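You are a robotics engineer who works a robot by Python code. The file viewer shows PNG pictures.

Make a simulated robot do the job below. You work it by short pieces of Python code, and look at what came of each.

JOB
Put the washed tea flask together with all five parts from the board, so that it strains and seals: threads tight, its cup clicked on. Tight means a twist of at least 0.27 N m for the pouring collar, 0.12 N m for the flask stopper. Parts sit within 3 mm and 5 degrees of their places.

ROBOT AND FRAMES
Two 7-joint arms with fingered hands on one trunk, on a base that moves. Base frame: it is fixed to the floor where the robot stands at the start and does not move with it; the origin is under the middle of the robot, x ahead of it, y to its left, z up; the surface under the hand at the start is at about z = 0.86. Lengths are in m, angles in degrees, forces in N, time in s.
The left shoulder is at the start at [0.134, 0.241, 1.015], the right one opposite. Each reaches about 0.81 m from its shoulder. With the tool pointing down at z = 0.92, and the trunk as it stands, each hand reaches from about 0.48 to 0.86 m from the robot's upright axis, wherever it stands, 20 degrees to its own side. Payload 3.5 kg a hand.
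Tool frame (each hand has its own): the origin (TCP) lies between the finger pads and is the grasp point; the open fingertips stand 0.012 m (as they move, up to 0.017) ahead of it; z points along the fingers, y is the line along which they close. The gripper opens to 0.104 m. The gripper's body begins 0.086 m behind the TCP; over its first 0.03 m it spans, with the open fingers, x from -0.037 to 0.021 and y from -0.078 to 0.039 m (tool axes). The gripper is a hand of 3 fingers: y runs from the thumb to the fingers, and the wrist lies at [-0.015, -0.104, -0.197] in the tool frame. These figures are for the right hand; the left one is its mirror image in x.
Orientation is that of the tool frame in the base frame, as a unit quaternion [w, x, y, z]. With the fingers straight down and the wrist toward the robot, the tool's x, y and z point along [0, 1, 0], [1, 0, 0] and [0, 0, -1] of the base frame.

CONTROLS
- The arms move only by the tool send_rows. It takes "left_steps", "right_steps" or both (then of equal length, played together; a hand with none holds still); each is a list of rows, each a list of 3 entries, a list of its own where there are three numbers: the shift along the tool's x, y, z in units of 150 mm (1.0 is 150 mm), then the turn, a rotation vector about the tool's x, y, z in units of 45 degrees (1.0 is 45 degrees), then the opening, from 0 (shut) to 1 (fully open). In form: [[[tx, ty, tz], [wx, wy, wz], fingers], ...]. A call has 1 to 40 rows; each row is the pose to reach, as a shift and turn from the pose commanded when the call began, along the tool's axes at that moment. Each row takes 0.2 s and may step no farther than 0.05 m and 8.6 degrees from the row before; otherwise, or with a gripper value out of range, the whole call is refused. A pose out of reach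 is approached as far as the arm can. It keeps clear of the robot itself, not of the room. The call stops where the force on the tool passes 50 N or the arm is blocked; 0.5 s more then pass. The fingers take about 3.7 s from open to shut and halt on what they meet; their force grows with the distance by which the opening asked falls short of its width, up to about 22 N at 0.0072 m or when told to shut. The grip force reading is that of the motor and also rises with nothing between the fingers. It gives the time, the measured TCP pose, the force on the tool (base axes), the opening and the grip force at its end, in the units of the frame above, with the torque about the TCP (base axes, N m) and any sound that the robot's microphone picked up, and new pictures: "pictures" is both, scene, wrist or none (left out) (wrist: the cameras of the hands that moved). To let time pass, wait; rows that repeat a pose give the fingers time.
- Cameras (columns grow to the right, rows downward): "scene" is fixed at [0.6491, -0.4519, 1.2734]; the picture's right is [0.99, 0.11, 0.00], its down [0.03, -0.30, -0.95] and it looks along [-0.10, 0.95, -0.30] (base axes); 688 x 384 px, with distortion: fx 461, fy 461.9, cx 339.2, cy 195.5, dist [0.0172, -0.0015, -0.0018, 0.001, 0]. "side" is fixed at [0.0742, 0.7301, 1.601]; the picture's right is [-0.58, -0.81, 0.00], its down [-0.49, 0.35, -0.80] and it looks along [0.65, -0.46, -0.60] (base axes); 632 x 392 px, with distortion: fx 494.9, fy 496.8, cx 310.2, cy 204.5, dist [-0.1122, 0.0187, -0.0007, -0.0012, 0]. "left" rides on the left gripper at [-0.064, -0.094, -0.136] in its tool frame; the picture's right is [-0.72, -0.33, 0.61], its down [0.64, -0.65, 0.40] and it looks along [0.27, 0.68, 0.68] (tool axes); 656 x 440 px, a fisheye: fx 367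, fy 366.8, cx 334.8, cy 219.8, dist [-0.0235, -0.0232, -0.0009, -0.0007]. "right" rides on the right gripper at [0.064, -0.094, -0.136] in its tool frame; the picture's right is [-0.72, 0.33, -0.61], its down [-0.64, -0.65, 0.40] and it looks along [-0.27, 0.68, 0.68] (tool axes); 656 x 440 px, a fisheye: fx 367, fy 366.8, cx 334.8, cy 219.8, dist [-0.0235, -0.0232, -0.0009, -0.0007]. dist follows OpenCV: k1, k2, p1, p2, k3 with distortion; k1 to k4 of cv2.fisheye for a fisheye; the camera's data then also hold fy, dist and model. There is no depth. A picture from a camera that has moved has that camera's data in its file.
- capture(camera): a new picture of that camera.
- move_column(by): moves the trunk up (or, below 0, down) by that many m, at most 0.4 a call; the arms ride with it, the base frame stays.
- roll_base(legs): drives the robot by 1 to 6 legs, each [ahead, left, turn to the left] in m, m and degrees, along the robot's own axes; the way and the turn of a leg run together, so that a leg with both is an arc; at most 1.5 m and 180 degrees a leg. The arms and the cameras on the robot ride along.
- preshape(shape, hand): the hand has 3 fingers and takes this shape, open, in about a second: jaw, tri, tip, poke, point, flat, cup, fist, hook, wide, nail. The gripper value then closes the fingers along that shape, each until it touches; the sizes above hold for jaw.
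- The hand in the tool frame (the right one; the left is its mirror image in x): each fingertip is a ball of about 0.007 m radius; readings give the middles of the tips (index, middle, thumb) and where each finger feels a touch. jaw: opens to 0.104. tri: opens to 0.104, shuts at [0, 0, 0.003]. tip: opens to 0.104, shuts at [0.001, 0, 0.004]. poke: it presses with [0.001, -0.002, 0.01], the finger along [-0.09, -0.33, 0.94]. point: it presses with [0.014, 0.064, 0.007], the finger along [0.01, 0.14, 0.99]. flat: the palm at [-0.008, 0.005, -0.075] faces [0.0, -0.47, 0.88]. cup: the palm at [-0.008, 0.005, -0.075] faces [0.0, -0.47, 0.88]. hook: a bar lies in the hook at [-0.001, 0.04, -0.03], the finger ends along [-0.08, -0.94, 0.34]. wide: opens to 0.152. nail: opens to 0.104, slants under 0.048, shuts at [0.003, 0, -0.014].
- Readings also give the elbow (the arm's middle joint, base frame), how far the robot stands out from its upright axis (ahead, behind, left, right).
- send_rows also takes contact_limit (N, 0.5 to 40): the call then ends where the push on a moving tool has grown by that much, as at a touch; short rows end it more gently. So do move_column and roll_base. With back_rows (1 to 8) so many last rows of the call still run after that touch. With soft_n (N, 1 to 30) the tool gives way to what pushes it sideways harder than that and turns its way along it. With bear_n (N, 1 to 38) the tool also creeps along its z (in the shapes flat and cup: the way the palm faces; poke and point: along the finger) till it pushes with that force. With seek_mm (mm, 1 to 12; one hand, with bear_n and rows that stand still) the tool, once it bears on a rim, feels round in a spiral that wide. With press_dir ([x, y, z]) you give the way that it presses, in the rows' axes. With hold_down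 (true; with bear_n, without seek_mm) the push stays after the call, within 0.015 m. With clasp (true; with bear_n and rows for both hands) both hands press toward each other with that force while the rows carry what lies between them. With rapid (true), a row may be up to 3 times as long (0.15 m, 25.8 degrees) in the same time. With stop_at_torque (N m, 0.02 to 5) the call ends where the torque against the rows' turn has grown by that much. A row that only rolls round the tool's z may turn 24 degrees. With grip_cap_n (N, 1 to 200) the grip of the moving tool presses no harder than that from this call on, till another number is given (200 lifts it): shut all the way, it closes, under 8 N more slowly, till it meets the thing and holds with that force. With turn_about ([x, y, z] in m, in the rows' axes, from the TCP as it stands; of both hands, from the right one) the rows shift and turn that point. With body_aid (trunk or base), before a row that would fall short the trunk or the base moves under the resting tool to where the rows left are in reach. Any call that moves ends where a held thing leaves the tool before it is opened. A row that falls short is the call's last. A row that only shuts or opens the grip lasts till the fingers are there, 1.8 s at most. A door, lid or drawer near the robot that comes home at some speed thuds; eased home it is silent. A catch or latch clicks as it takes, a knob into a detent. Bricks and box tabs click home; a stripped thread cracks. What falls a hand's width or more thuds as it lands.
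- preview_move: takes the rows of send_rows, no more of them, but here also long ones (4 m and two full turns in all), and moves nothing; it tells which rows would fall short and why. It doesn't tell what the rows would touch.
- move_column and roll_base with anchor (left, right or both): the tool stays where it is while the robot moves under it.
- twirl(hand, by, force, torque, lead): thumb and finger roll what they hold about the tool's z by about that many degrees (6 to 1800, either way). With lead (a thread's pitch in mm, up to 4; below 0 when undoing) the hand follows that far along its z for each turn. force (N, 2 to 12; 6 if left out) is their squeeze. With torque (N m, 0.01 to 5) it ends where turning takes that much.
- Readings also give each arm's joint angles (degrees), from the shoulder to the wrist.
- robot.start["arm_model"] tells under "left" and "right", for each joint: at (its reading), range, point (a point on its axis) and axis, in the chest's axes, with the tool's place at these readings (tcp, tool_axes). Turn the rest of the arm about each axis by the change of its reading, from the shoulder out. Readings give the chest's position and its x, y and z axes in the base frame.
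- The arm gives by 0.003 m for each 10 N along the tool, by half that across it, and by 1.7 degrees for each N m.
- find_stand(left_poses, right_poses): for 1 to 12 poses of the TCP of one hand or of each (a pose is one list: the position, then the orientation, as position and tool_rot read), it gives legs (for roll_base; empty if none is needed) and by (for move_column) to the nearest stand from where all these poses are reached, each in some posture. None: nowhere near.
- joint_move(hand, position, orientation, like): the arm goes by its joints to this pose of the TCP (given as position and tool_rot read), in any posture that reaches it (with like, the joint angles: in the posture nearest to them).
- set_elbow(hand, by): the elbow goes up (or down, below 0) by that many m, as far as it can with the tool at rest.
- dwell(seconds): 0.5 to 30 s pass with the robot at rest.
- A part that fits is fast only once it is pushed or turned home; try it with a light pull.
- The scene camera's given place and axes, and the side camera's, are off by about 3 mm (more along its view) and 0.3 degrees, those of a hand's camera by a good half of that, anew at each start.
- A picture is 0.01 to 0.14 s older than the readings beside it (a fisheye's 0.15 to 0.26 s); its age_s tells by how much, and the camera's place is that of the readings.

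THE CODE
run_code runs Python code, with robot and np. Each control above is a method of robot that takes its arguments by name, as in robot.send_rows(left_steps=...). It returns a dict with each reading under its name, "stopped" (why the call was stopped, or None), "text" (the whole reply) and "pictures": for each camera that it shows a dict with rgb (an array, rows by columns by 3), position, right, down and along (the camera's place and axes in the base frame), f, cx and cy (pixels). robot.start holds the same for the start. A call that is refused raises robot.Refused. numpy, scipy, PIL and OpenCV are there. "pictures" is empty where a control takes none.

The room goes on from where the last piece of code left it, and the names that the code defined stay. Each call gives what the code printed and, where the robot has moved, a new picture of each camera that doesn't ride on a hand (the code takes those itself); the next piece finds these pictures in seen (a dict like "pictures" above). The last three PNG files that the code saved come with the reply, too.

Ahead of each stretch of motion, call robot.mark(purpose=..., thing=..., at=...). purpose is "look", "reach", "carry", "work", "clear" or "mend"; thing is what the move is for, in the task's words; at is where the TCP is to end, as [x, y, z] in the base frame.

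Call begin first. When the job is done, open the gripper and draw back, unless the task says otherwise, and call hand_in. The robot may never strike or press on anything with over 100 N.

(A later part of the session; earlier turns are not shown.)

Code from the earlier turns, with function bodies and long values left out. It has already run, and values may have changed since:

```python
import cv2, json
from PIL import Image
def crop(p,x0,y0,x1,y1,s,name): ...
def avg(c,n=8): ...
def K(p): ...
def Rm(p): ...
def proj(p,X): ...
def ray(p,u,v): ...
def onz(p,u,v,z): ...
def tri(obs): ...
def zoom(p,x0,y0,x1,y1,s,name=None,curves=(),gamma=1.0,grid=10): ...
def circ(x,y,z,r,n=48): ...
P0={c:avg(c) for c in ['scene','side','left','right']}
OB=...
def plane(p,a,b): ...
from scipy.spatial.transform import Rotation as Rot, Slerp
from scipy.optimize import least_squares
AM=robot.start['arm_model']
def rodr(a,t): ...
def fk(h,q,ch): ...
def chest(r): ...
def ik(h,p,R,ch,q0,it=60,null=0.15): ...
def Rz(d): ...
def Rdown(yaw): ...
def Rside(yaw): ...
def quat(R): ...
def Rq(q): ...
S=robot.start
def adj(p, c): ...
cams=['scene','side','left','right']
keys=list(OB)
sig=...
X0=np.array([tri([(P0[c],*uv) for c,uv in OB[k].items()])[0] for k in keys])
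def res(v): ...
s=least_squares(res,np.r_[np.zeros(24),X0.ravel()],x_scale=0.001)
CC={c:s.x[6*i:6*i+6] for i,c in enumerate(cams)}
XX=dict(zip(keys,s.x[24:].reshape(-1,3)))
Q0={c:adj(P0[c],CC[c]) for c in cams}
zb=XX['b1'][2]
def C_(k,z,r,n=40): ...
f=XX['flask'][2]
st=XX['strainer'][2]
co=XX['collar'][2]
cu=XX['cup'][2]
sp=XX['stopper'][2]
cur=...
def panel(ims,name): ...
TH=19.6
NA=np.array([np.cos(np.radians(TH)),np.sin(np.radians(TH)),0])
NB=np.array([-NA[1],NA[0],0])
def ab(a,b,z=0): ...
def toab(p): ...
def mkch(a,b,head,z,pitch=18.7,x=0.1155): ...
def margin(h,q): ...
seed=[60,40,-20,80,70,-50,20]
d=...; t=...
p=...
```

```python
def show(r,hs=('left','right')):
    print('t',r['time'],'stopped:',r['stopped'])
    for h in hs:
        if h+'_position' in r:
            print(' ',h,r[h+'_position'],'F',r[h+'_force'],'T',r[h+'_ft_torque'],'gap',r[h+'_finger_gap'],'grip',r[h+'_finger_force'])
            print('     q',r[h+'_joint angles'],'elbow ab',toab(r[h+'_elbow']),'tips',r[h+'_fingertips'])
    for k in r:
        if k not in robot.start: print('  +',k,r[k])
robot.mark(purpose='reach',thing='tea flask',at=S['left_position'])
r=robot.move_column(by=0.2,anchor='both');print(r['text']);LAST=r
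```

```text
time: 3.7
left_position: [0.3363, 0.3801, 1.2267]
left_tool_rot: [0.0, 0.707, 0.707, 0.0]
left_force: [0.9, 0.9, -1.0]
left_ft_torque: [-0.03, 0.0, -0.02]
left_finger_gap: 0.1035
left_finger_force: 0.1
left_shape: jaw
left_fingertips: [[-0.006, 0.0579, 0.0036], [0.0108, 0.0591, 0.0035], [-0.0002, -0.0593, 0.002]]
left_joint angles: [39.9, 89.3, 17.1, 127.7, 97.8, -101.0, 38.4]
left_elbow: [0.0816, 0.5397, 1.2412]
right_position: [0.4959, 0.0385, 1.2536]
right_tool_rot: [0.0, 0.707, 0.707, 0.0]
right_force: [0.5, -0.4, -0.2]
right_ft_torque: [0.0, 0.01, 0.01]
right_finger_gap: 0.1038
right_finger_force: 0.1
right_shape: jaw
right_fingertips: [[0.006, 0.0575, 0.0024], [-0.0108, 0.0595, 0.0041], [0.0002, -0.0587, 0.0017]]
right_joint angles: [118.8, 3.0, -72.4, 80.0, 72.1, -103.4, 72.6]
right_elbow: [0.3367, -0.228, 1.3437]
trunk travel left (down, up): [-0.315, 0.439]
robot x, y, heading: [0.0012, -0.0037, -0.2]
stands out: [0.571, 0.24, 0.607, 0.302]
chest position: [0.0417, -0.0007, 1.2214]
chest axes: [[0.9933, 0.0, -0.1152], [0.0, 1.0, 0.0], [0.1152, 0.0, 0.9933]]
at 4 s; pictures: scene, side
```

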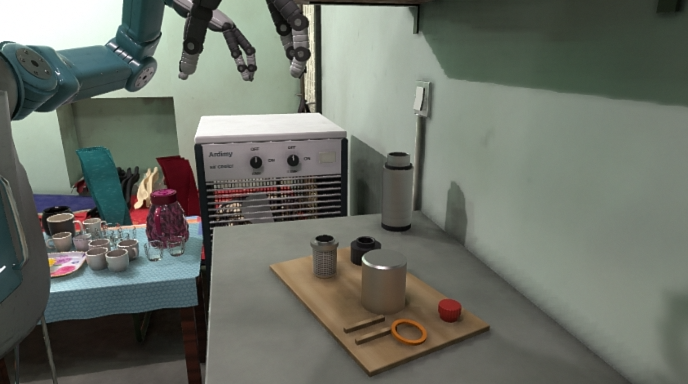

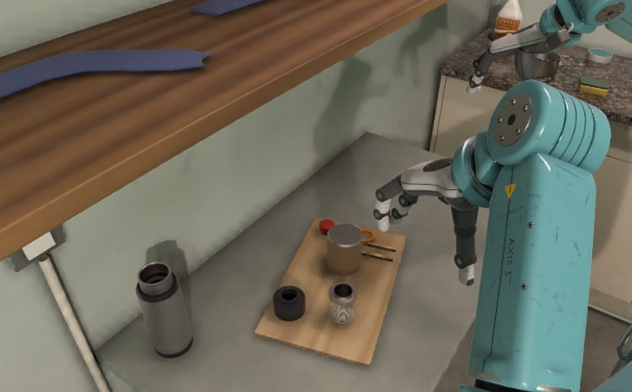

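```python
for z in [0.05,.15,.3]:
    print(z,[onz(Q0['left'],u,v,z) for u,v in [(655,315),(635,350),(627,385),(636,425)]],[onz(Q0['right'],u,v,z) for u,v in [(10,427),(45,422),(93,438)]])
P1={c:avg(c,3) for c in ['left','right']}
panel([zoom(P1['left'],400,220,656,440,3,gamma=.6,grid=40),zoom(P1['right'],0,220,256,440,3,gamma=.6,grid=40)],'a.png')
for (a,b,hd) in [(0.11,0.15,25),(0.11,0.18,20),(0.12,0.2,20),(0.11,0.15,15)]:
    ch=mkch(a,b,hd,1.2214,6.6,.0417);print('==',a,b,hd)
    for nm,p in [('fl',[.6744,.6092,.975]),('w2',ab(.55,.28,.975))]:
        for yaw in [-40,-25]:
            q,e,pts=ik('left',np.array(p),Rside(yaw),ch,[30,30,0,80,60,0,30])
            print(nm,yaw,np.round(q),'%.3f'%e,toab(pts[3]),toab(pts[5]))
    for nm,p in [('str',XX['strainer']),('col',XX['collar']-[0,0,.02]),('stop',XX['stopper']),('ring',XX['ring']),('w2',ab(.55,.28,1.04)),('w2h',ab(.55,.28,1.15))]:
        o=[]
        for yaw in range(-20,161,20):
            q,e,pts=ik('right',p,Rdown(yaw),ch,seed)
            o.append('%3d/%3d'%(margin('right',q),q[3]) if e<.002 else '   .   ')
        print('%5s'%nm,' '.join(o))
print('     ',' '.join('%7d'%y for y in range(-20,161,20)))
```

```text
0.05 [array([ 0.2334, -0.0307,  0.05  ]), array([0.1942, 0.0997, 0.05  ]), array([0.1123, 0.1857, 0.05  ]), array([-0.0468,  0.2216,  0.05  ])] [array([0.014 , 0.2715, 0.05  ]), array([0.1512, 0.164 , 0.05  ]), array([ 0.2262, -0.008 ,  0.05  ])]
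0.15 [array([ 0.2341, -0.0043,  0.15  ]), array([0.198 , 0.1161, 0.15  ]), array([0.1223, 0.1956, 0.15  ]), array([-0.0246,  0.2287,  0.15  ])] [array([0.0429, 0.2589, 0.15  ]), array([0.1698, 0.1595, 0.15  ]), array([0.2393, 0.0003, 0.15  ])]
0.3 [array([0.2353, 0.0353, 0.3   ]), array([0.2036, 0.1408, 0.3   ]), array([0.1373, 0.2105, 0.3   ]), array([0.0086, 0.2395, 0.3   ])] [array([0.0862, 0.2401, 0.3   ]), array([0.1978, 0.1526, 0.3   ]), array([0.2589, 0.0127, 0.3   ])]
== 0.11 0.15 25
fl -40 [ 52.  -2.  13.  37.  92. -35. -15.] 0.000 [0.383  0.415  1.0281] [0.6498 0.465  0.9598]
fl -25 [ 46.  10. -28.  54.  69.   5.  45.] 0.000 [0.3521 0.4519 1.0019] [0.6259 0.4118 0.9599]
w2 -40 [ -9.  15. -14. 121.  45. -15.  56.] 0.000 [0.0891 0.4605 0.9293] [0.3601 0.3973 0.9599]
w2 -25 [-17.  -5. -11. 124.  20. -13.  61.] 0.000 [0.0578 0.3551 0.9329] [0.3362 0.3441 0.9599]
  str    .      5/104  19/109  32/111  34/109  41/102  47/ 93  38/ 82  28/ 69  17/ 55
  col  15/ 56  23/ 69  33/ 77  38/ 79  40/ 75  38/ 66  33/ 51  12/ 14    .       .   
 stop  27/ 67  38/ 74  49/ 75  56/ 70  54/ 59  38/ 40    .       .       .       .   
 ring  19/ 93  33/ 97  46/ 97  50/ 93  57/ 85  48/ 73  36/ 58  23/ 38    .       .   
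   w2   6/ 74  12/ 87  18/ 96  26/102  32/103  35/100  34/ 93  31/ 83  25/ 70  17/ 54
  w2h   5/ 68  13/ 81  20/ 90  26/ 96  31/ 98  33/ 95  32/ 88  28/ 77  22/ 63  12/ 45
== 0.11 0.18 20
fl -40 [ 43.   3.   4.  52.  92. -28.  -3.] 0.000 [0.3733 0.4391 0.9954] [0.6498 0.465  0.9598]
fl -25 [37.  2. -7. 63. 49. -4. 46.] 0.000 [0.347  0.4316 0.9736] [0.6259 0.4118 0.9599]
w2 -40 [-14.  10. -11. 124.  39. -14.  57.] 0.000 [0.0902 0.4653 0.9302] [0.3601 0.3973 0.9599]
w2 -25 [-21. -10. -11. 125.  18. -10.  58.] 0.000 [0.0573 0.3612 0.9443] [0.3362 0.3441 0.9599]
  str    .      8/103  22/108  34/109  38/105  45/ 98  45/ 88  36/ 76  25/ 62  13/ 47
  col  14/ 54  23/ 67  31/ 74  35/ 75  37/ 71  34/ 61  27/ 42    .       .       .   
 stop  32/ 60  42/ 66  52/ 67  52/ 61  45/ 47    .       .       .       .       .   
 ring  23/ 88  37/ 92  50/ 91  57/ 86  55/ 77  45/ 63  32/ 44    .       .       .   
   w2   6/ 77  13/ 89  19/ 98  26/103  31/103  34/100  33/ 92  29/ 81  23/ 68  14/ 51
  w2h   5/ 71  13/ 83  20/ 92  26/ 97  31/ 98  32/ 94  31/ 87  26/ 76  20/ 61   9/ 42
== 0.12 0.2 20
fl -40 [ 40.   4.  -2.  57.  92. -23.   2.] 0.000 [0.371  0.4601 0.9849] [0.6498 0.465  0.9599]
fl -25 [35. -2. -4. 67. 41. -6. 49.] 0.000 [0.3466 0.4298 0.9664] [0.6259 0.4118 0.9599]
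w2 -40 [-16.   7. -14. 125.  34. -14.  57.] 0.000 [0.0909 0.4682 0.9308] [0.3601 0.3973 0.9599]
w2 -25 [-24. -13. -13. 125.  18.  -9.  54.] 0.000 [0.0572 0.3651 0.9527] [0.3362 0.3441 0.9599]
  str   0/100   8/108  22/112  30/113  34/109  41/102  45/ 92  36/ 81  25/ 68  14/ 55
  col  15/ 63  24/ 74  35/ 80  39/ 81  41/ 76  39/ 67  33/ 51   9/ 11    .       .   
 stop  31/ 65  42/ 70  52/ 70  56/ 64  48/ 50  15/ 17    .       .       .       .   
 ring  24/ 91  38/ 94  50/ 93  55/ 88  55/ 78  44/ 65  32/ 47    .       .       .   
   w2   9/ 85  14/ 96  19/104  28/108  34/109  38/105  37/ 98  33/ 88  28/ 75  20/ 61
  w2h   8/ 79  15/ 90  22/ 98  29/103  34/103  36/100  35/ 92  31/ 82  24/ 69  11/ 53
== 0.11 0.15 15
fl -40 [ 38.   9.   9.  59.  90. -31.   3.] 0.000 [0.3737 0.4239 0.9809] [0.6498 0.465  0.9599]
fl -25 [32. 10. -2. 70. 50. -7. 50.] 0.000 [0.3462 0.4216 0.9617] [0.6259 0.4118 0.9599]
w2 -40 [-20.  14.  -3. 127.  50. -11.  52.] 0.000 [0.0894 0.4671 0.9457] [0.3601 0.3973 0.9599]
w2 -25 [-25.  -7.  -2. 130.  27. -10.  56.] 0.000 [0.0569 0.358  0.9486] [0.3362 0.3441 0.9599]
  str   0/ 83  11/ 93  24/ 98  37/100  43/ 97  43/ 90  39/ 79  33/ 65  24/ 47   6/ 11
  col    .     10/ 50  18/ 60  23/ 62  24/ 58  20/ 45    .       .       .       .   
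 stop  28/ 46  36/ 56  40/ 58  40/ 51  32/ 34    .       .       .       .       .   
 ring  23/ 80  36/ 85  48/ 86  56/ 81  55/ 72  46/ 57  32/ 34    .       .       .   
   w2    .      1/ 75   8/ 85  15/ 91  20/ 92  22/ 89  21/ 80  16/ 68   8/ 50    .   
  w2h    .      1/ 69   8/ 80  15/ 86  19/ 87  20/ 83  18/ 75  13/ 61   4/ 41    .   
          -20       0      20      40      60      80     100     120     140     160
at 4 s; pictures: a.png
```

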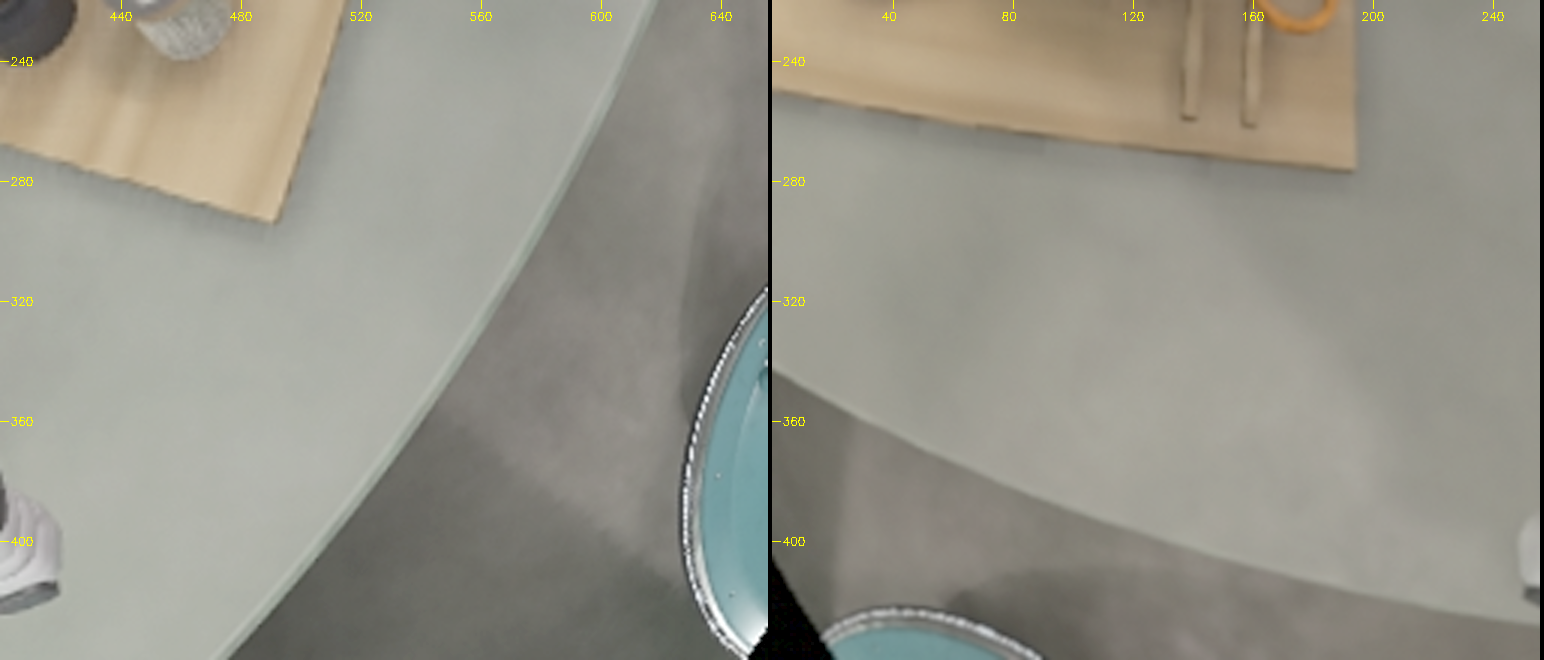

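```python
from scipy.interpolate import PchipInterpolator
from scipy.spatial.transform import RotationSpline
GR={'left':1.0,'right':1.0}
def pose(h,r=None):
    r=r or LAST;return np.array(r[h+'_position'],float),Rq(r[h+'_tool_rot'])
def dense(h,wps,blend=0.12):
    # wps: list of (p,R,g); corners are rounded
    p0,R0=pose(h);W=[(p0,R0,GR[h])]
    for p,R,g in wps: W.append((np.array(p,float),W[-1][1] if R is None else R,W[-1][2] if g is None else g))
    d=[max(np.linalg.norm(b[0]-a[0])/0.04,np.degrees(Rot.from_matrix(b[1]@a[1].T).magnitude())/7.5,abs(b[2]-a[2])/0.055,1e-3) for a,b in zip(W,W[1:])]
    s=np.r_[0,np.cumsum(d)];T=s[-1];s/=T;u=np.linspace(0,1,401)
    V=np.array([np.r_[w[0],Rot.from_matrix(R0.T@w[1]).as_rotvec(),w[2]] for w in W])
    D=np.stack([np.interp(u,s,V[:,k]) for k in range(7)],1)
    if len(W)>2:
        n=max(1,int(400*min(blend,0.7*np.diff(s).min())))
        E=np.vstack([2*D[0]-D[n:0:-1],D,2*D[-1]-D[-2:-n-2:-1]]);k=np.hanning(2*n+3)[1:-1];k/=k.sum()
        D=np.stack([np.convolve(E[:,j],k,'valid') for j in range(7)],1)
    return D,T
def plan(speed=1.0,n=None,blend=0.12,**hw):
    DD={h:dense(h,w,blend) for h,w in hw.items()}
    if n is None: n=int(min(40,max(2,np.ceil(max(T for D,T in DD.values())*1.25/speed+1))))
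    t=np.linspace(0,1,1001);v=np.minimum(1,np.minimum(t,1-t)/0.2+0.02);c=np.cumsum(v);c=(c-c[0])/(c[-1]-c[0])
    u=np.interp(np.arange(1,n+1)/n,t,c);out={}
    for h,(D,T) in DD.items():
        p0,R0=pose(h);Z=np.stack([np.interp(u,np.linspace(0,1,401),D[:,k]) for k in range(7)],1)
        out[h+'_steps']=[[list(map(float,R0.T@(z[:3]-p0)/0.15)),list(map(float,np.degrees(z[3:6])/45)),float(np.clip(z[6],0,1))] for z in Z]
    return out
def send(rows,quiet=False,**kw):
    global LAST
    r=robot.send_rows(**rows,**kw);LAST={**LAST,**r}
    for k,v in rows.items(): GR[k.split('_')[0]]=v[-1][2]
    if not quiet: show(r)
    return r
def prev(rows): print(len(list(rows.values())[0]),'rows;',robot.preview_move(**rows)['text'])
FS=ab(0.12,0.17);HD=25
pr=Rz(-HD)@(np.array([0.525,0.305,1.07])-FS);print(FS,pr)
rows=plan(right=[(pr,Rdown(65-HD),0.72)]);prev(rows)
```

```text
[0.056  0.2004 0.    ] [ 0.4692 -0.1034  1.07  ]
9 rows; every row is in reach
right fingertips at the last pose, as now bent (base frame): [[0.508, -0.061, 1.068], [0.52, -0.074, 1.067], [0.423, -0.141, 1.069]]
at 4 s; pictures: scene, side
```

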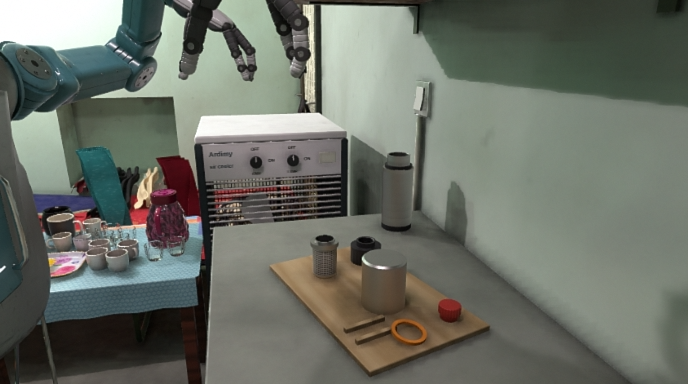

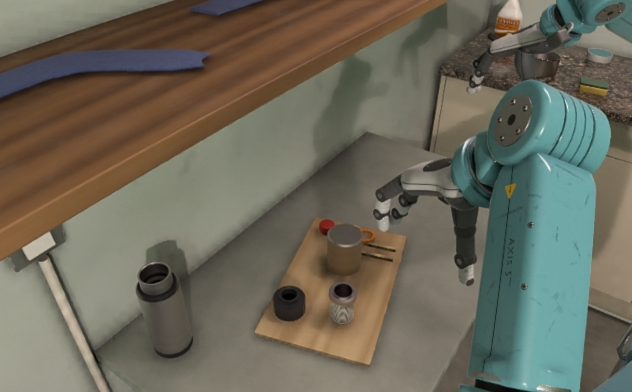

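```python
robot.mark(purpose='reach',thing='tea strainer',at=[0.525,0.305,1.07])
r=send(rows)
P2=avg('right',4)
r=robot.roll_base(legs=[[0.0988,0.185,25]]);LAST={**LAST,**r};print(r['text'])
P3={c:avg(c,6) for c in ['left','right']}
Image.fromarray(np.vstack([zoom(P3['left'],0,0,656,440,2,gamma=.8,grid=40),zoom(P3['right'],0,0,656,440,2,gamma=.8,grid=40)])).save('c.png')
```

```text
t 6.0 stopped: None
  left [0.3359, 0.3805, 1.2271] F [0.1, -0.2, 0.6] T [-0.03, 0.0, 0.01] gap 0.1035 grip 0.0
     q [40.0, 89.2, 17.1, 127.7, 97.7, -101.2, 38.3] elbow ab [0.26   0.4838 1.2368] tips [[-0.006, 0.0579, 0.0036], [0.0108, 0.0591, 0.0035], [-0.0002, -0.0593, 0.002]]
  right [0.4674, -0.1025, 1.0708] F [0.2, -0.4, 0.2] T [0.0, 0.01, 0.03] gap 0.077 grip 0.0
     q [95.5, 45.6, -79.0, 118.7, 73.4, -68.5, 35.7] elbow ab [ 0.1293 -0.5063  1.2199] tips [[0.0057, 0.0442, 0.004], [-0.0109, 0.0445, 0.0041], [0.0, -0.0454, 0.0029]]
  + right joints allow a turn about the tool's z of [170.0, -180.0]
time: 8.2
left_position: [0.1985, 0.6872, 1.2265]
left_tool_rot: [-0.001, 0.538, 0.843, 0.0]
left_force: [0.4, -0.4, -0.4]
left_ft_torque: [-0.02, 0.0, 0.02]
left_finger_gap: 0.1035
left_finger_force: 0.1
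left_shape: jaw
left_fingertips: [[-0.006, 0.0579, 0.0036], [0.0108, 0.0591, 0.0035], [-0.0002, -0.0593, 0.002]]
left_joint angles: [40.0, 89.2, 17.1, 127.7, 97.7, -101.2, 38.3]
left_elbow: [-0.1, 0.7243, 1.2363]
right_position: [0.5237, 0.3056, 1.071]
right_tool_rot: [-0.001, 0.218, 0.976, 0.0]
right_force: [0.3, 0.4, 0.8]
right_ft_torque: [0.03, 0.01, 0.0]
right_finger_gap: 0.077
right_finger_force: 0.1
right_shape: jaw
right_fingertips: [[0.0057, 0.0442, 0.004], [-0.0109, 0.0445, 0.0041], [-0.0006, -0.046, 0.0025]]
right_joint angles: [95.5, 45.6, -79.0, 118.7, 73.4, -68.6, 35.9]
right_elbow: [0.5049, -0.073, 1.2188]
trunk travel left (down, up): [-0.316, 0.438]
robot x, y, heading: [0.0554, 0.1992, 24.8]
stands out: [0.537, 0.24, 0.607, 0.502]
chest position: [0.0927, 0.2174, 1.2225]
chest axes: [[0.9001, 0.4203, -0.1146], [-0.423, 0.9061, 0.0003], [0.104, 0.0482, 0.9934]]
at 8 s; pictures: scene, side, c.png
```

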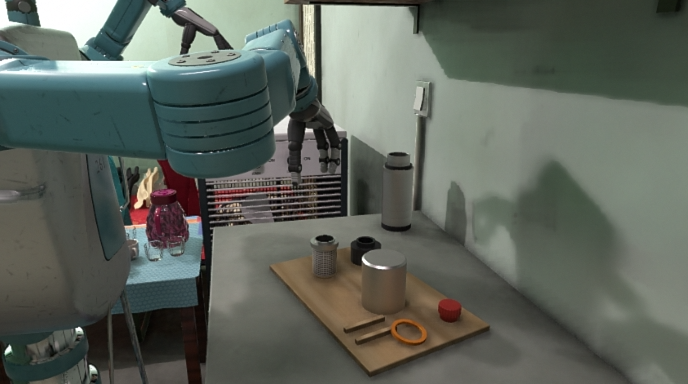

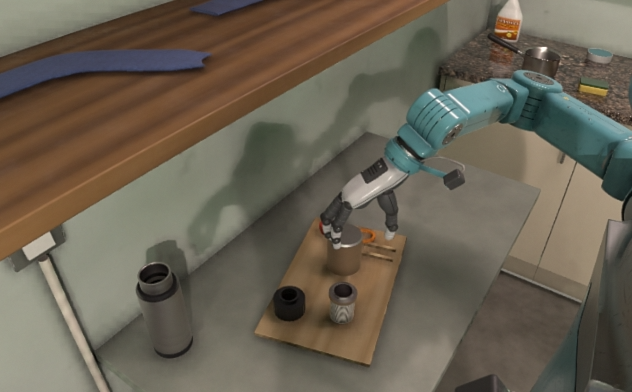

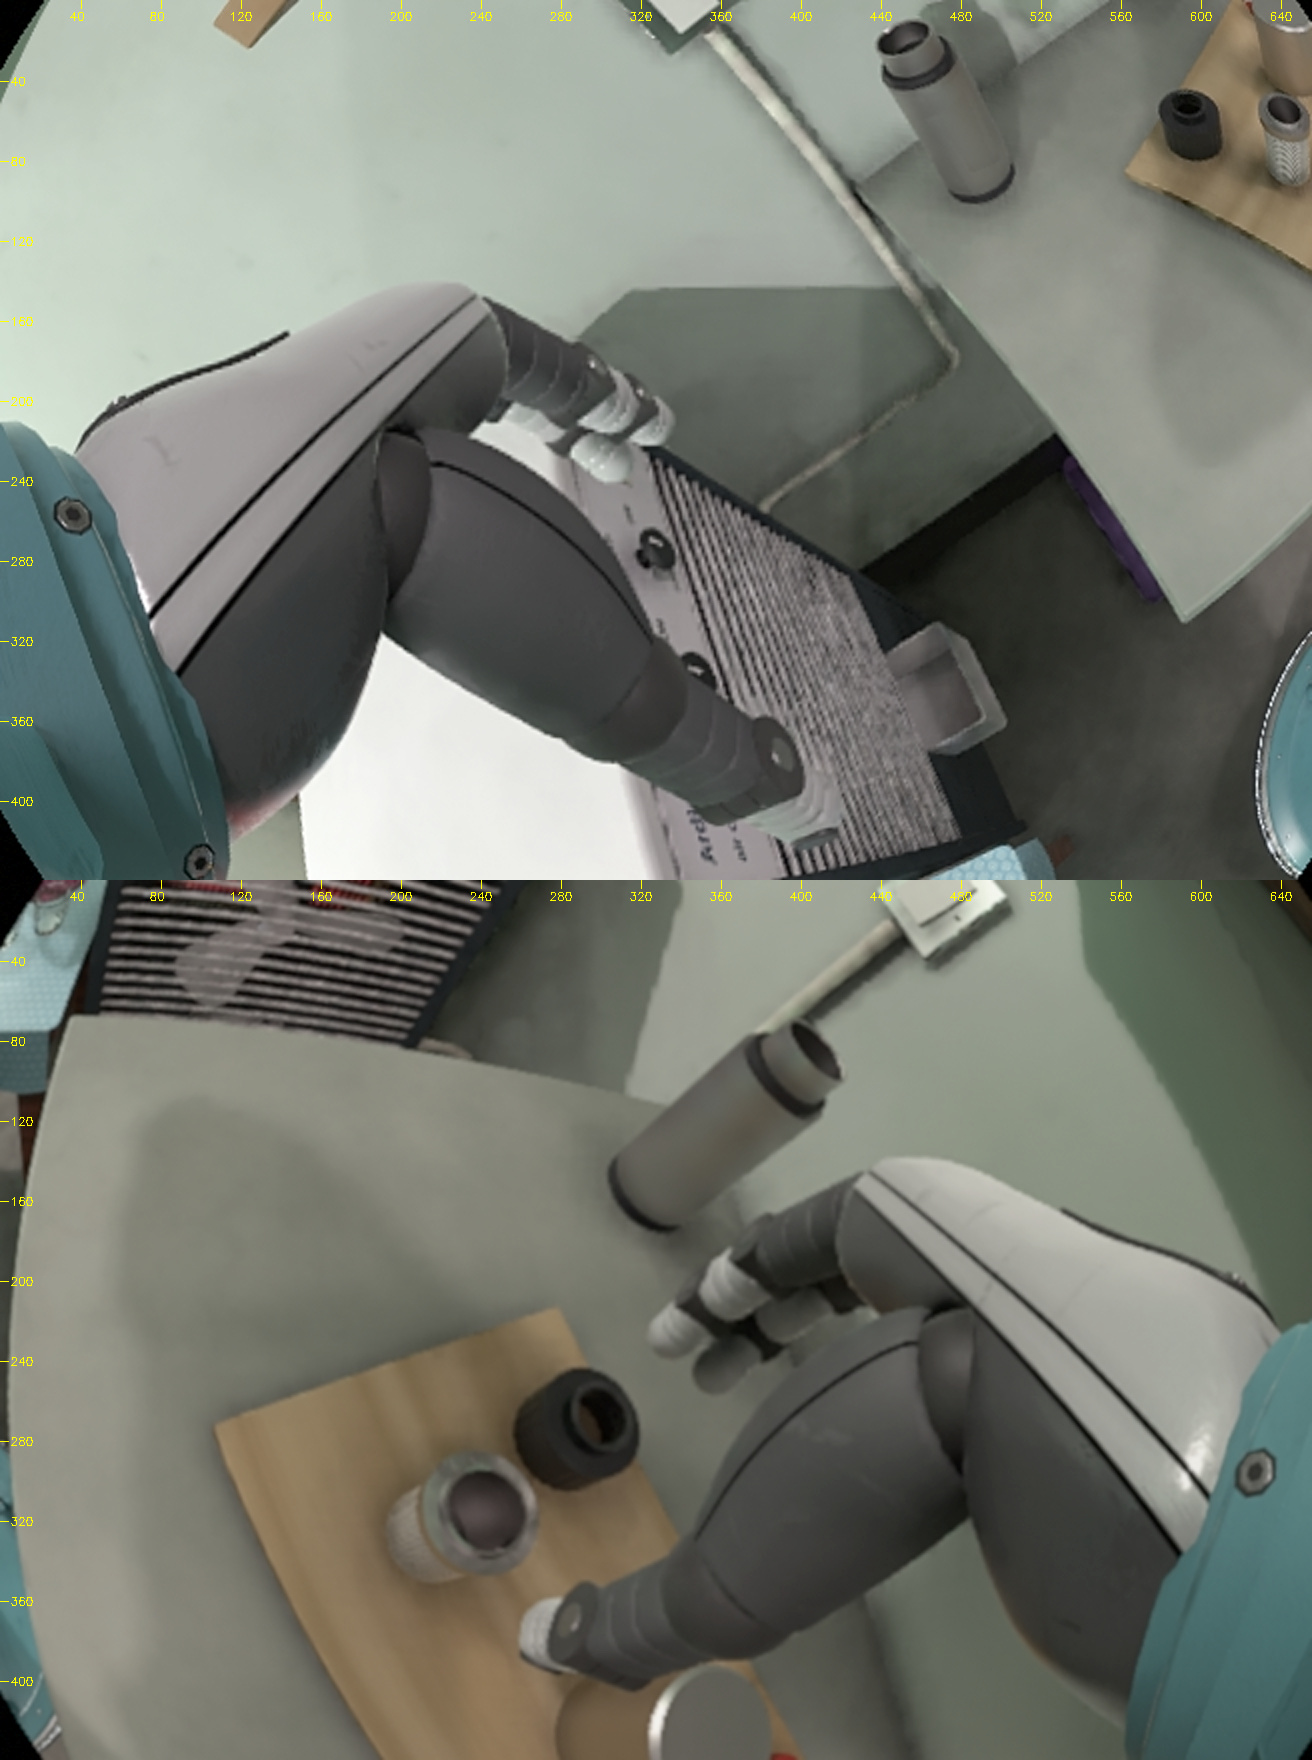

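```python
def around(p,X,half,s,curves=(),gamma=.7):
    u,v=proj(p,X)[0];H,W=p['rgb'].shape[:2]
    x0=int(np.clip(u-half,0,W-2*half));y0=int(np.clip(v-half,0,H-2*half))
    return zoom(p,x0,y0,x0+2*half,y0+2*half,s,curves=curves,gamma=gamma,grid=10 if s>=5 else 20)
Q3={c:adj(P3[c],CC[c]) for c in P3};Q2=adj(P2,CC['right'])
zoom(Q3['right'],180,230,335,365,9,'a.png',curves=cur,gamma=.6)
panel([around(Q3['right'],XX['flask']-[0,0,.09],65,6,cur),around(Q3['left'],XX['flask']-[0,0,.09],55,7,cur)],'b.png')
zoom(Q2,0,0,656,440,2,'c.png',grid=40);
```

```text
at 8 s; pictures: a.png, b.png, c.png
```

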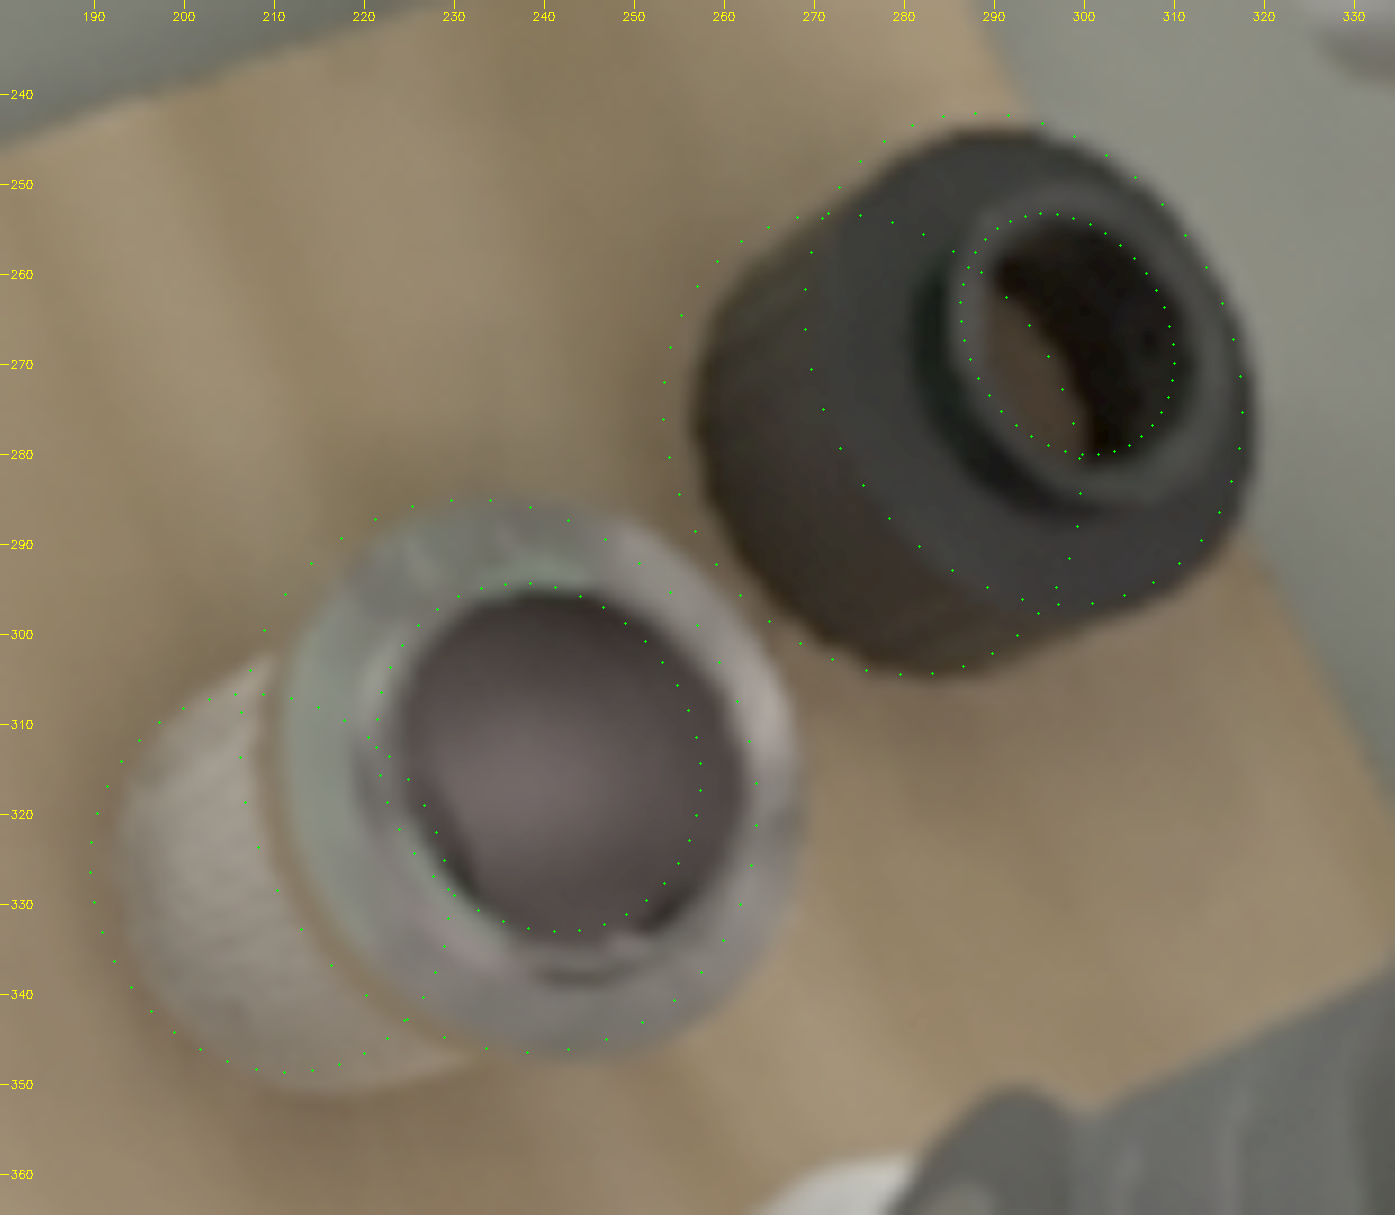

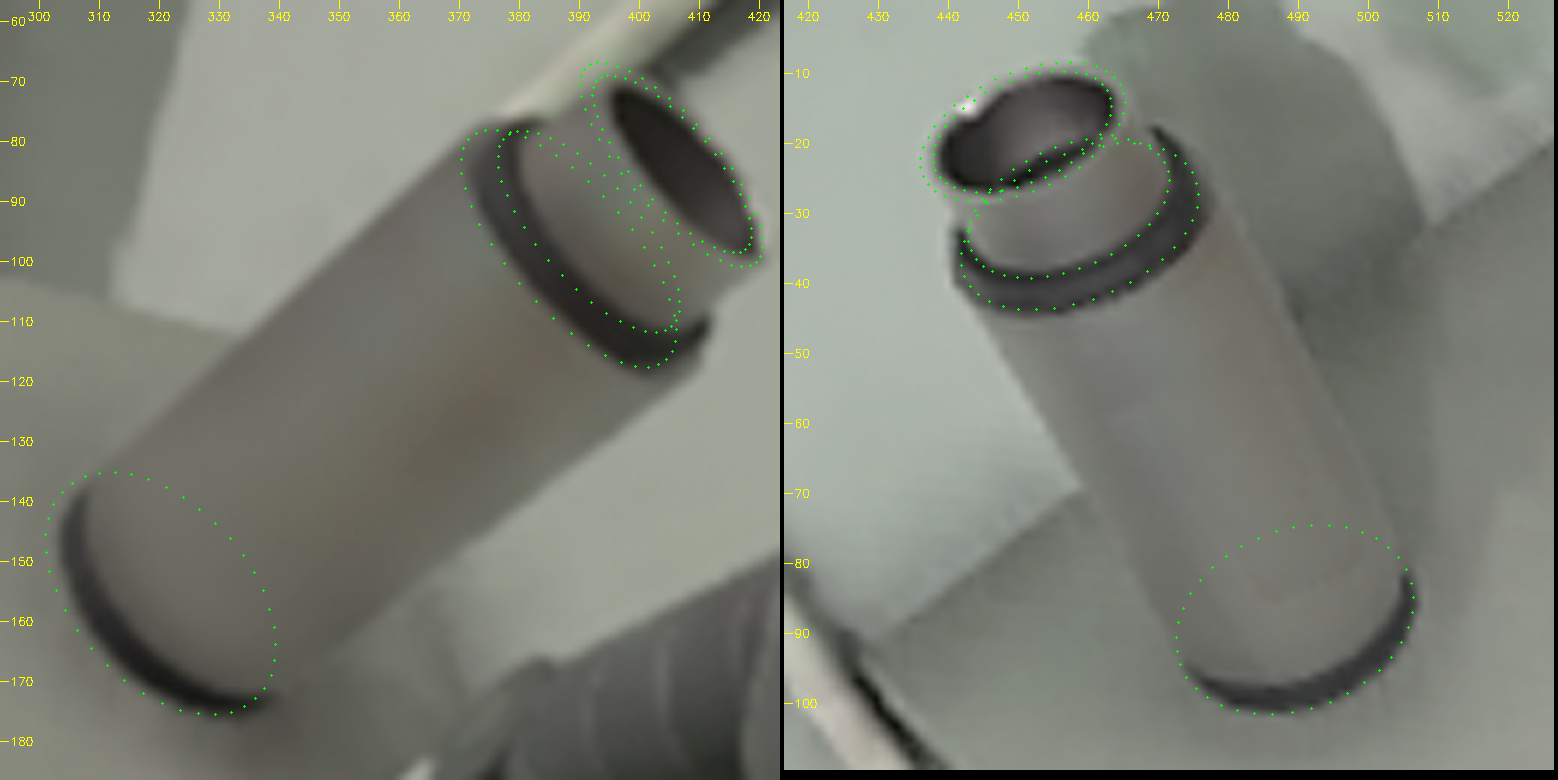

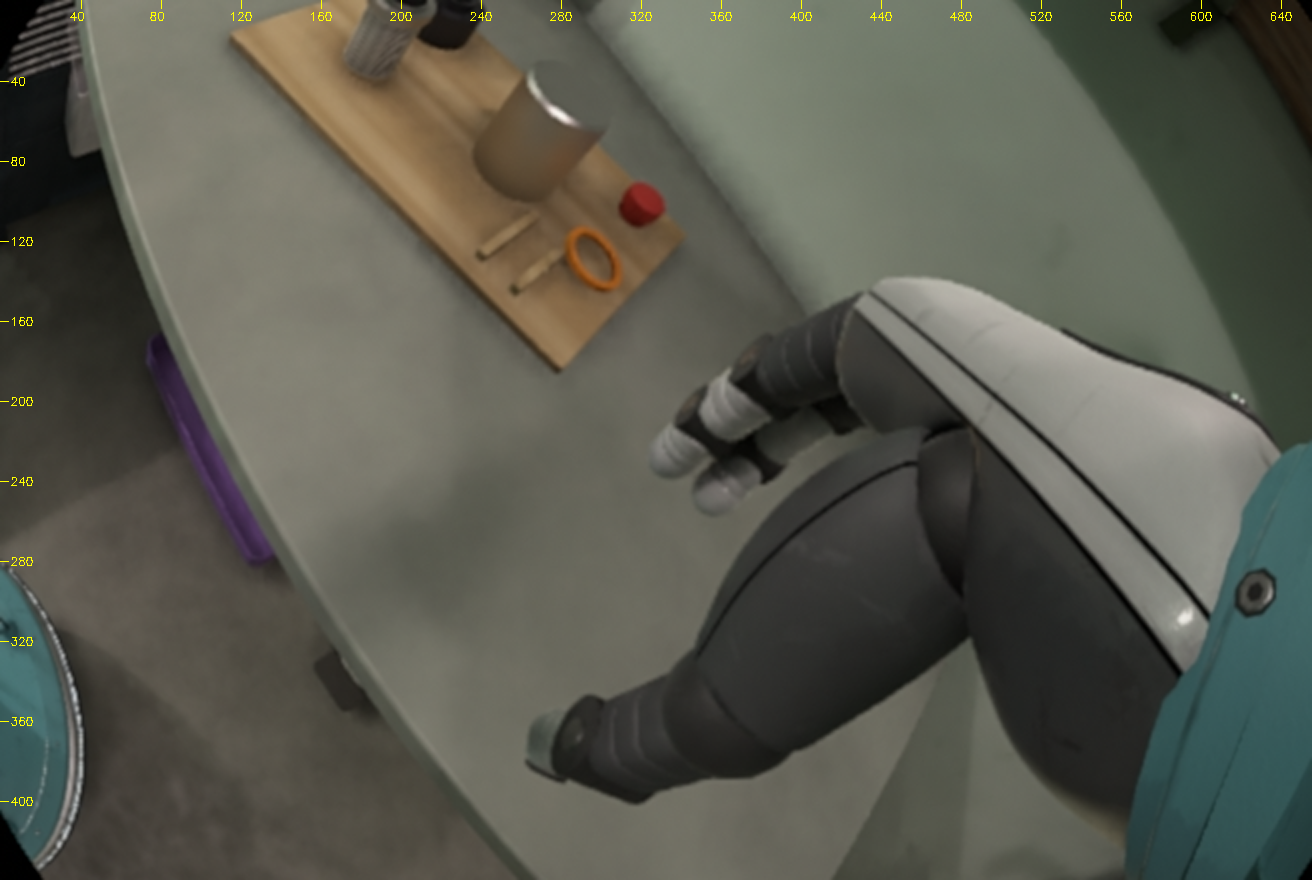

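```python
VW={'scene':('scene',P0['scene']),'side':('side',P0['side']),'left':('left',P0['left']),'right':('right',P0['right']),'r2':('right',P2),'r3':('right',P3['right']),'l3':('left',P3['left'])}
OB['strainer'].update(r3=(243.2,314.7));OB['collar'].update(r3=(300.6,267.8));OB['flask'].update(r3=(407.7,85.2),l3=(451.1,18.6))
ims=[]
for v,k in [('r3','b3'),('r3','b4'),('l3','collar'),('l3','strainer'),('l3','b4'),('r2','b1'),('r2','b2'),('r2','b3'),('r2','ring'),('r2','stopper'),('scene','b1'),('scene','b2'),('scene','b3'),('left','b3'),('left','b4')]:
    ims.append(around(VW[v][1],XX[k],18,9));cv2.putText(ims[-1],v+' '+k,(100,310),0,.6,(0,255,255),1)
Image.fromarray(np.vstack([np.hstack(ims[i:i+5]) for i in (0,5,10)])).save('a.png')
```

```text
at 8 s; pictures: a.png
```

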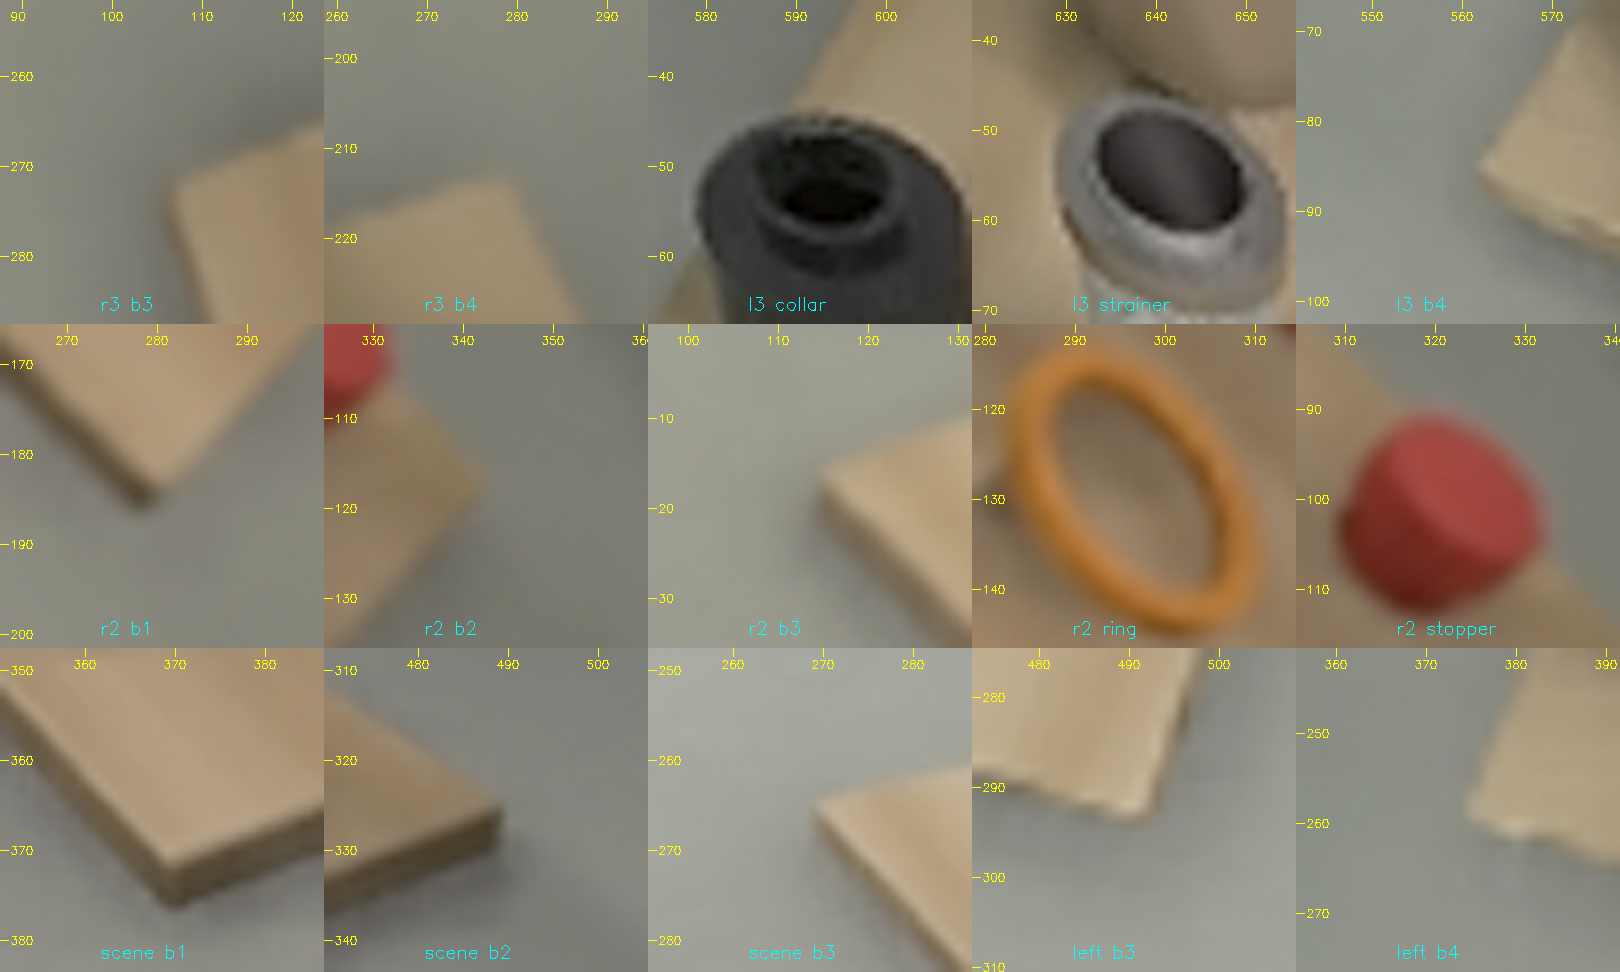

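```python
OB['b3'].update(r3=(106.9,272.2),r2=(114.6,16.2),left=(492.2,293.5),scene=(268.7,265.0));OB['b4'].update(r3=(278.8,212.9),l3=(561.6,85.0),left=(374.2,259.0))
OB['collar'].update(l3=(593.0,51.4));OB['strainer'].update(l3=(641.7,54.4))
OB['b1'].update(r2=(280.6,184.5),scene=(369.7,371.7));OB['b2'].update(r2=(343.2,117.4),scene=(489.7,325.3));OB['ring'].update(r2=(296.9,128.5));OB['stopper'].update(r2=(323.3,98.7))
def bundle():
    global CC,XX
    keys=list(OB);vs=[v for v in VW if VW[v][0] in('left','right')];nk=len(keys)
    X0=np.array([tri([(VW[c][1],*uv) for c,uv in OB[k].items()])[0] for k in keys])
    def res(v,pr=False):
        C={c:v[6*i:6*i+6] for i,c in enumerate(cams)};X=v[24:24+3*nk].reshape(-1,3);E=dict(zip(vs,v[24+3*nk:].reshape(-1,6)));o=[]
        Q={w:adj(p,C[c]+E.get(w,0)) for w,(c,p) in VW.items()}
        for k,x in zip(keys,X):
            e={c:proj(Q[c],x)[0]-uv for c,uv in OB[k].items()}
            for c in e:o+=list(e[c]/0.3)
            if pr: print(k,x,{c:np.round(e[c],1).tolist() for c in e})
        for c in cams:o+=list(C[c]/sig[c])
        for w in vs:o+=list(E[w]/np.r_[[.0007]*3,[.0003]*3])
        zz=np.array([X[keys.index(k),2] for k in ['b1','b2','b3','b4']]);o+=list((zz-zz.mean())/0.0003)
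        return np.array(o)
    s=least_squares(res,np.r_[np.zeros(24),X0.ravel(),np.zeros(6*len(vs))],x_scale=0.001)
    CC={c:s.x[6*i:6*i+6] for i,c in enumerate(cams)};XX=dict(zip(keys,s.x[24:24+3*nk].reshape(-1,3)))
    res(s.x,True);print(CC,s.cost);print(np.sqrt(np.diag(np.linalg.inv(s.jac.T@s.jac)))[:30])
bundle()
```

```text
flask [0.6758 0.6099 1.0393] {'scene': [0.3, -0.1], 'side': [-0.0, 0.1], 'r3': [-0.2, -0.1], 'l3': [0.1, -0.2]}
strainer [0.5404 0.3246 0.9414] {'scene': [-0.2, 0.2], 'side': [0.3, 0.0], 'left': [0.2, 0.0], 'right': [0.1, -0.5], 'r3': [-0.1, -0.0], 'l3': [-0.2, -0.1]}
collar [0.6128 0.3948 0.912 ] {'scene': [-0.0, 0.1], 'side': [-0.0, -0.1], 'left': [0.3, 0.3], 'right': [0.1, -0.0], 'r3': [0.1, -0.2], 'l3': [0.1, -0.2]}
cup [0.6504 0.2322 0.952 ] {'scene': [0.0, 0.2], 'side': [0.1, -0.0], 'left': [0.0, -0.2], 'right': [-0.2, -0.2]}
stopper [0.7536 0.1995 0.8929] {'scene': [-0.0, -0.0], 'side': [-0.1, 0.2], 'right': [-0.1, 0.1], 'r2': [0.2, 0.0]}
ring [0.6891 0.1447 0.8776] {'scene': [-0.2, -0.0], 'left': [-0.3, -0.0], 'right': [0.1, 0.0], 'r2': [-0.0, 0.1]}
b1 [0.6361 0.0601 0.8684] {'scene': [0.1, -0.1], 'side': [0.3, 0.2], 'left': [0.3, 0.2], 'right': [0.4, -0.0], 'r2': [0.1, -0.4]}
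b2 [0.8139 0.1861 0.8687] {'scene': [0.0, -0.2], 'side': [-0.3, -0.0], 'left': [-0.1, -0.1], 'right': [-0.3, 0.2], 'r2': [0.0, 0.4]}
b3 [0.4271 0.3512 0.8686] {'scene': [0.0, -0.0], 'side': [0.0, -0.2], 'r3': [-0.2, 0.1], 'r2': [-0.2, -0.0], 'left': [-0.5, -0.1]}
b4 [0.6056 0.479  0.8688] {'side': [-0.3, -0.2], 'right': [0.2, 0.4], 'r3': [0.0, 0.0], 'l3': [-0.2, 0.2], 'left': [0.1, 0.1]}
{'scene': array([ 0.0029, -0.0025,  0.0011, -0.0006,  0.0009,  0.0048]), 'side': array([ 0.0009,  0.0001, -0.0014,  0.0004, -0.0008, -0.002 ]), 'left': array([-0.0001,  0.0013,  0.0018, -0.0004,  0.    ,  0.0012]), 'right': array([ 0.0014, -0.0033,  0.0022, -0.0007, -0.0019,  0.0018])} 28.959004832363433
[0.0016 0.0016 0.0018 0.0014 0.0015 0.0016 0.0015 0.0016 0.0017 0.0016 0.0015 0.0016 0.0016 0.0015 0.0012 0.0008 0.0008 0.0011 0.0014 0.0014 0.0012
 0.0007 0.0007 0.001  0.0011 0.001  0.0012 0.0007 0.0007 0.0012]
at 8 s; pictures: none, as the robot has not moved
```

```python
def cam(c,n=4): return adj(avg(c,n),CC[c])
RL=Rside(-30);zl=RL[:,2]
F0=np.array([0.6758,0.6099,0.968]);gL=F0+0.003*zl
rows=plan(left=[(gL-0.15*zl+[-0.02,-0.005,0.02],RL,1.0),(gL-0.06*zl,RL,1.0),(gL,RL,0.95)],speed=0.9)
prev(rows)
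def trace(h,rows,every=2):
    p0,R0=pose(h);q=np.array(LAST[h+'_joint angles']);ch=chest(LAST);rr=rows[h+'_steps']
    for i,w in enumerate(rr):
        p=p0+R0@np.array(w[0])*.15;R=R0@Rot.from_rotvec(np.radians(np.array(w[1])*45)).as_matrix()
        q,e,pts=ik(h,p,R,ch,q,it=14,null=0.03)
        if i%every==0 or i==len(rr)-1: print(i,toab(p),np.round(q),'%.3f'%e,'el',toab(pts[3]),'wr',toab(pts[5]))
trace('left',rows)
```

```text
25 rows; every row is in reach
left fingertips at the last pose, as now bent (base frame): [[0.71, 0.658, 0.975], [0.711, 0.658, 0.958], [0.651, 0.557, 0.969]]
0 [0.42   0.5798 1.2246] [  40.   88.   18.  128.   97. -102.   39.] 0.000 el [0.1529 0.7176 1.2334] wr [0.3139 0.5868 1.4214]
2 [0.4371 0.5732 1.2113] [  36.   82.   20.  128.   93. -101.   42.] 0.000 el [0.1674 0.7175 1.2073] wr [0.324  0.5931 1.4032]
4 [0.4705 0.5603 1.1855] [ 29.  74.  23. 129.  86. -96.  46.] 0.000 el [0.1815 0.7115 1.1629] wr [0.3432 0.6035 1.3643]
6 [0.511  0.5447 1.1541] [ 21.  66.  23. 129.  78. -86.  51.] 0.000 el [0.1851 0.6981 1.1161] wr [0.3665 0.6118 1.3111]
8 [0.5516 0.529  1.1227] [ 16.  57.  19. 128.  70. -75.  55.] 0.000 el [0.1854 0.6781 1.0728] wr [0.3905 0.6142 1.2524]
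10 [0.5921 0.5133 1.0913] [ 14.  48.  13. 124.  63. -63.  57.] 0.000 el [0.1894 0.6482 1.0295] wr [0.4159 0.6099 1.1895]
12 [0.6326 0.4977 1.0599] [ 14.  38.   8. 117.  57. -51.  56.] 0.000 el [0.1979 0.6075 0.99  ] wr [0.4435 0.5984 1.124 ]
14 [0.6732 0.482  1.0285] [ 15.  28.   4. 107.  57. -38.  53.] 0.000 el [0.2114 0.5635 0.9618] wr [0.474  0.5795 1.0575]
16 [0.7138 0.466  0.9973] [ 18.  21.  -2.  93.  68. -23.  43.] 0.000 el [0.2318 0.5314 0.9507] wr [0.5078 0.5531 0.9921]
18 [0.7603 0.4306 0.9792] [ 26.  17. -10.  80.  78. -14.  32.] 0.000 el [0.2732 0.5087 0.9565] wr [0.553  0.5132 0.9641]
20 [0.8066 0.3877 0.9688] [ 35.   9. -12.  66.  93. -11.  11.] 0.000 el [0.3199 0.4722 0.9712] wr [0.5992 0.4702 0.9537]
22 [0.8337 0.3567 0.968 ] [ 41.   1.  -6.  55.  98. -13.  -4.] 0.000 el [0.3485 0.4337 0.9861] wr [0.6264 0.4392 0.9528]
24 [0.8432 0.3456 0.968 ] [ 43.  -3.  -2.  51.  99. -15. -10.] 0.000 el [0.3592 0.4192 0.9945] wr [0.6358 0.4281 0.9528]
at 8 s; pictures: scene, side
```

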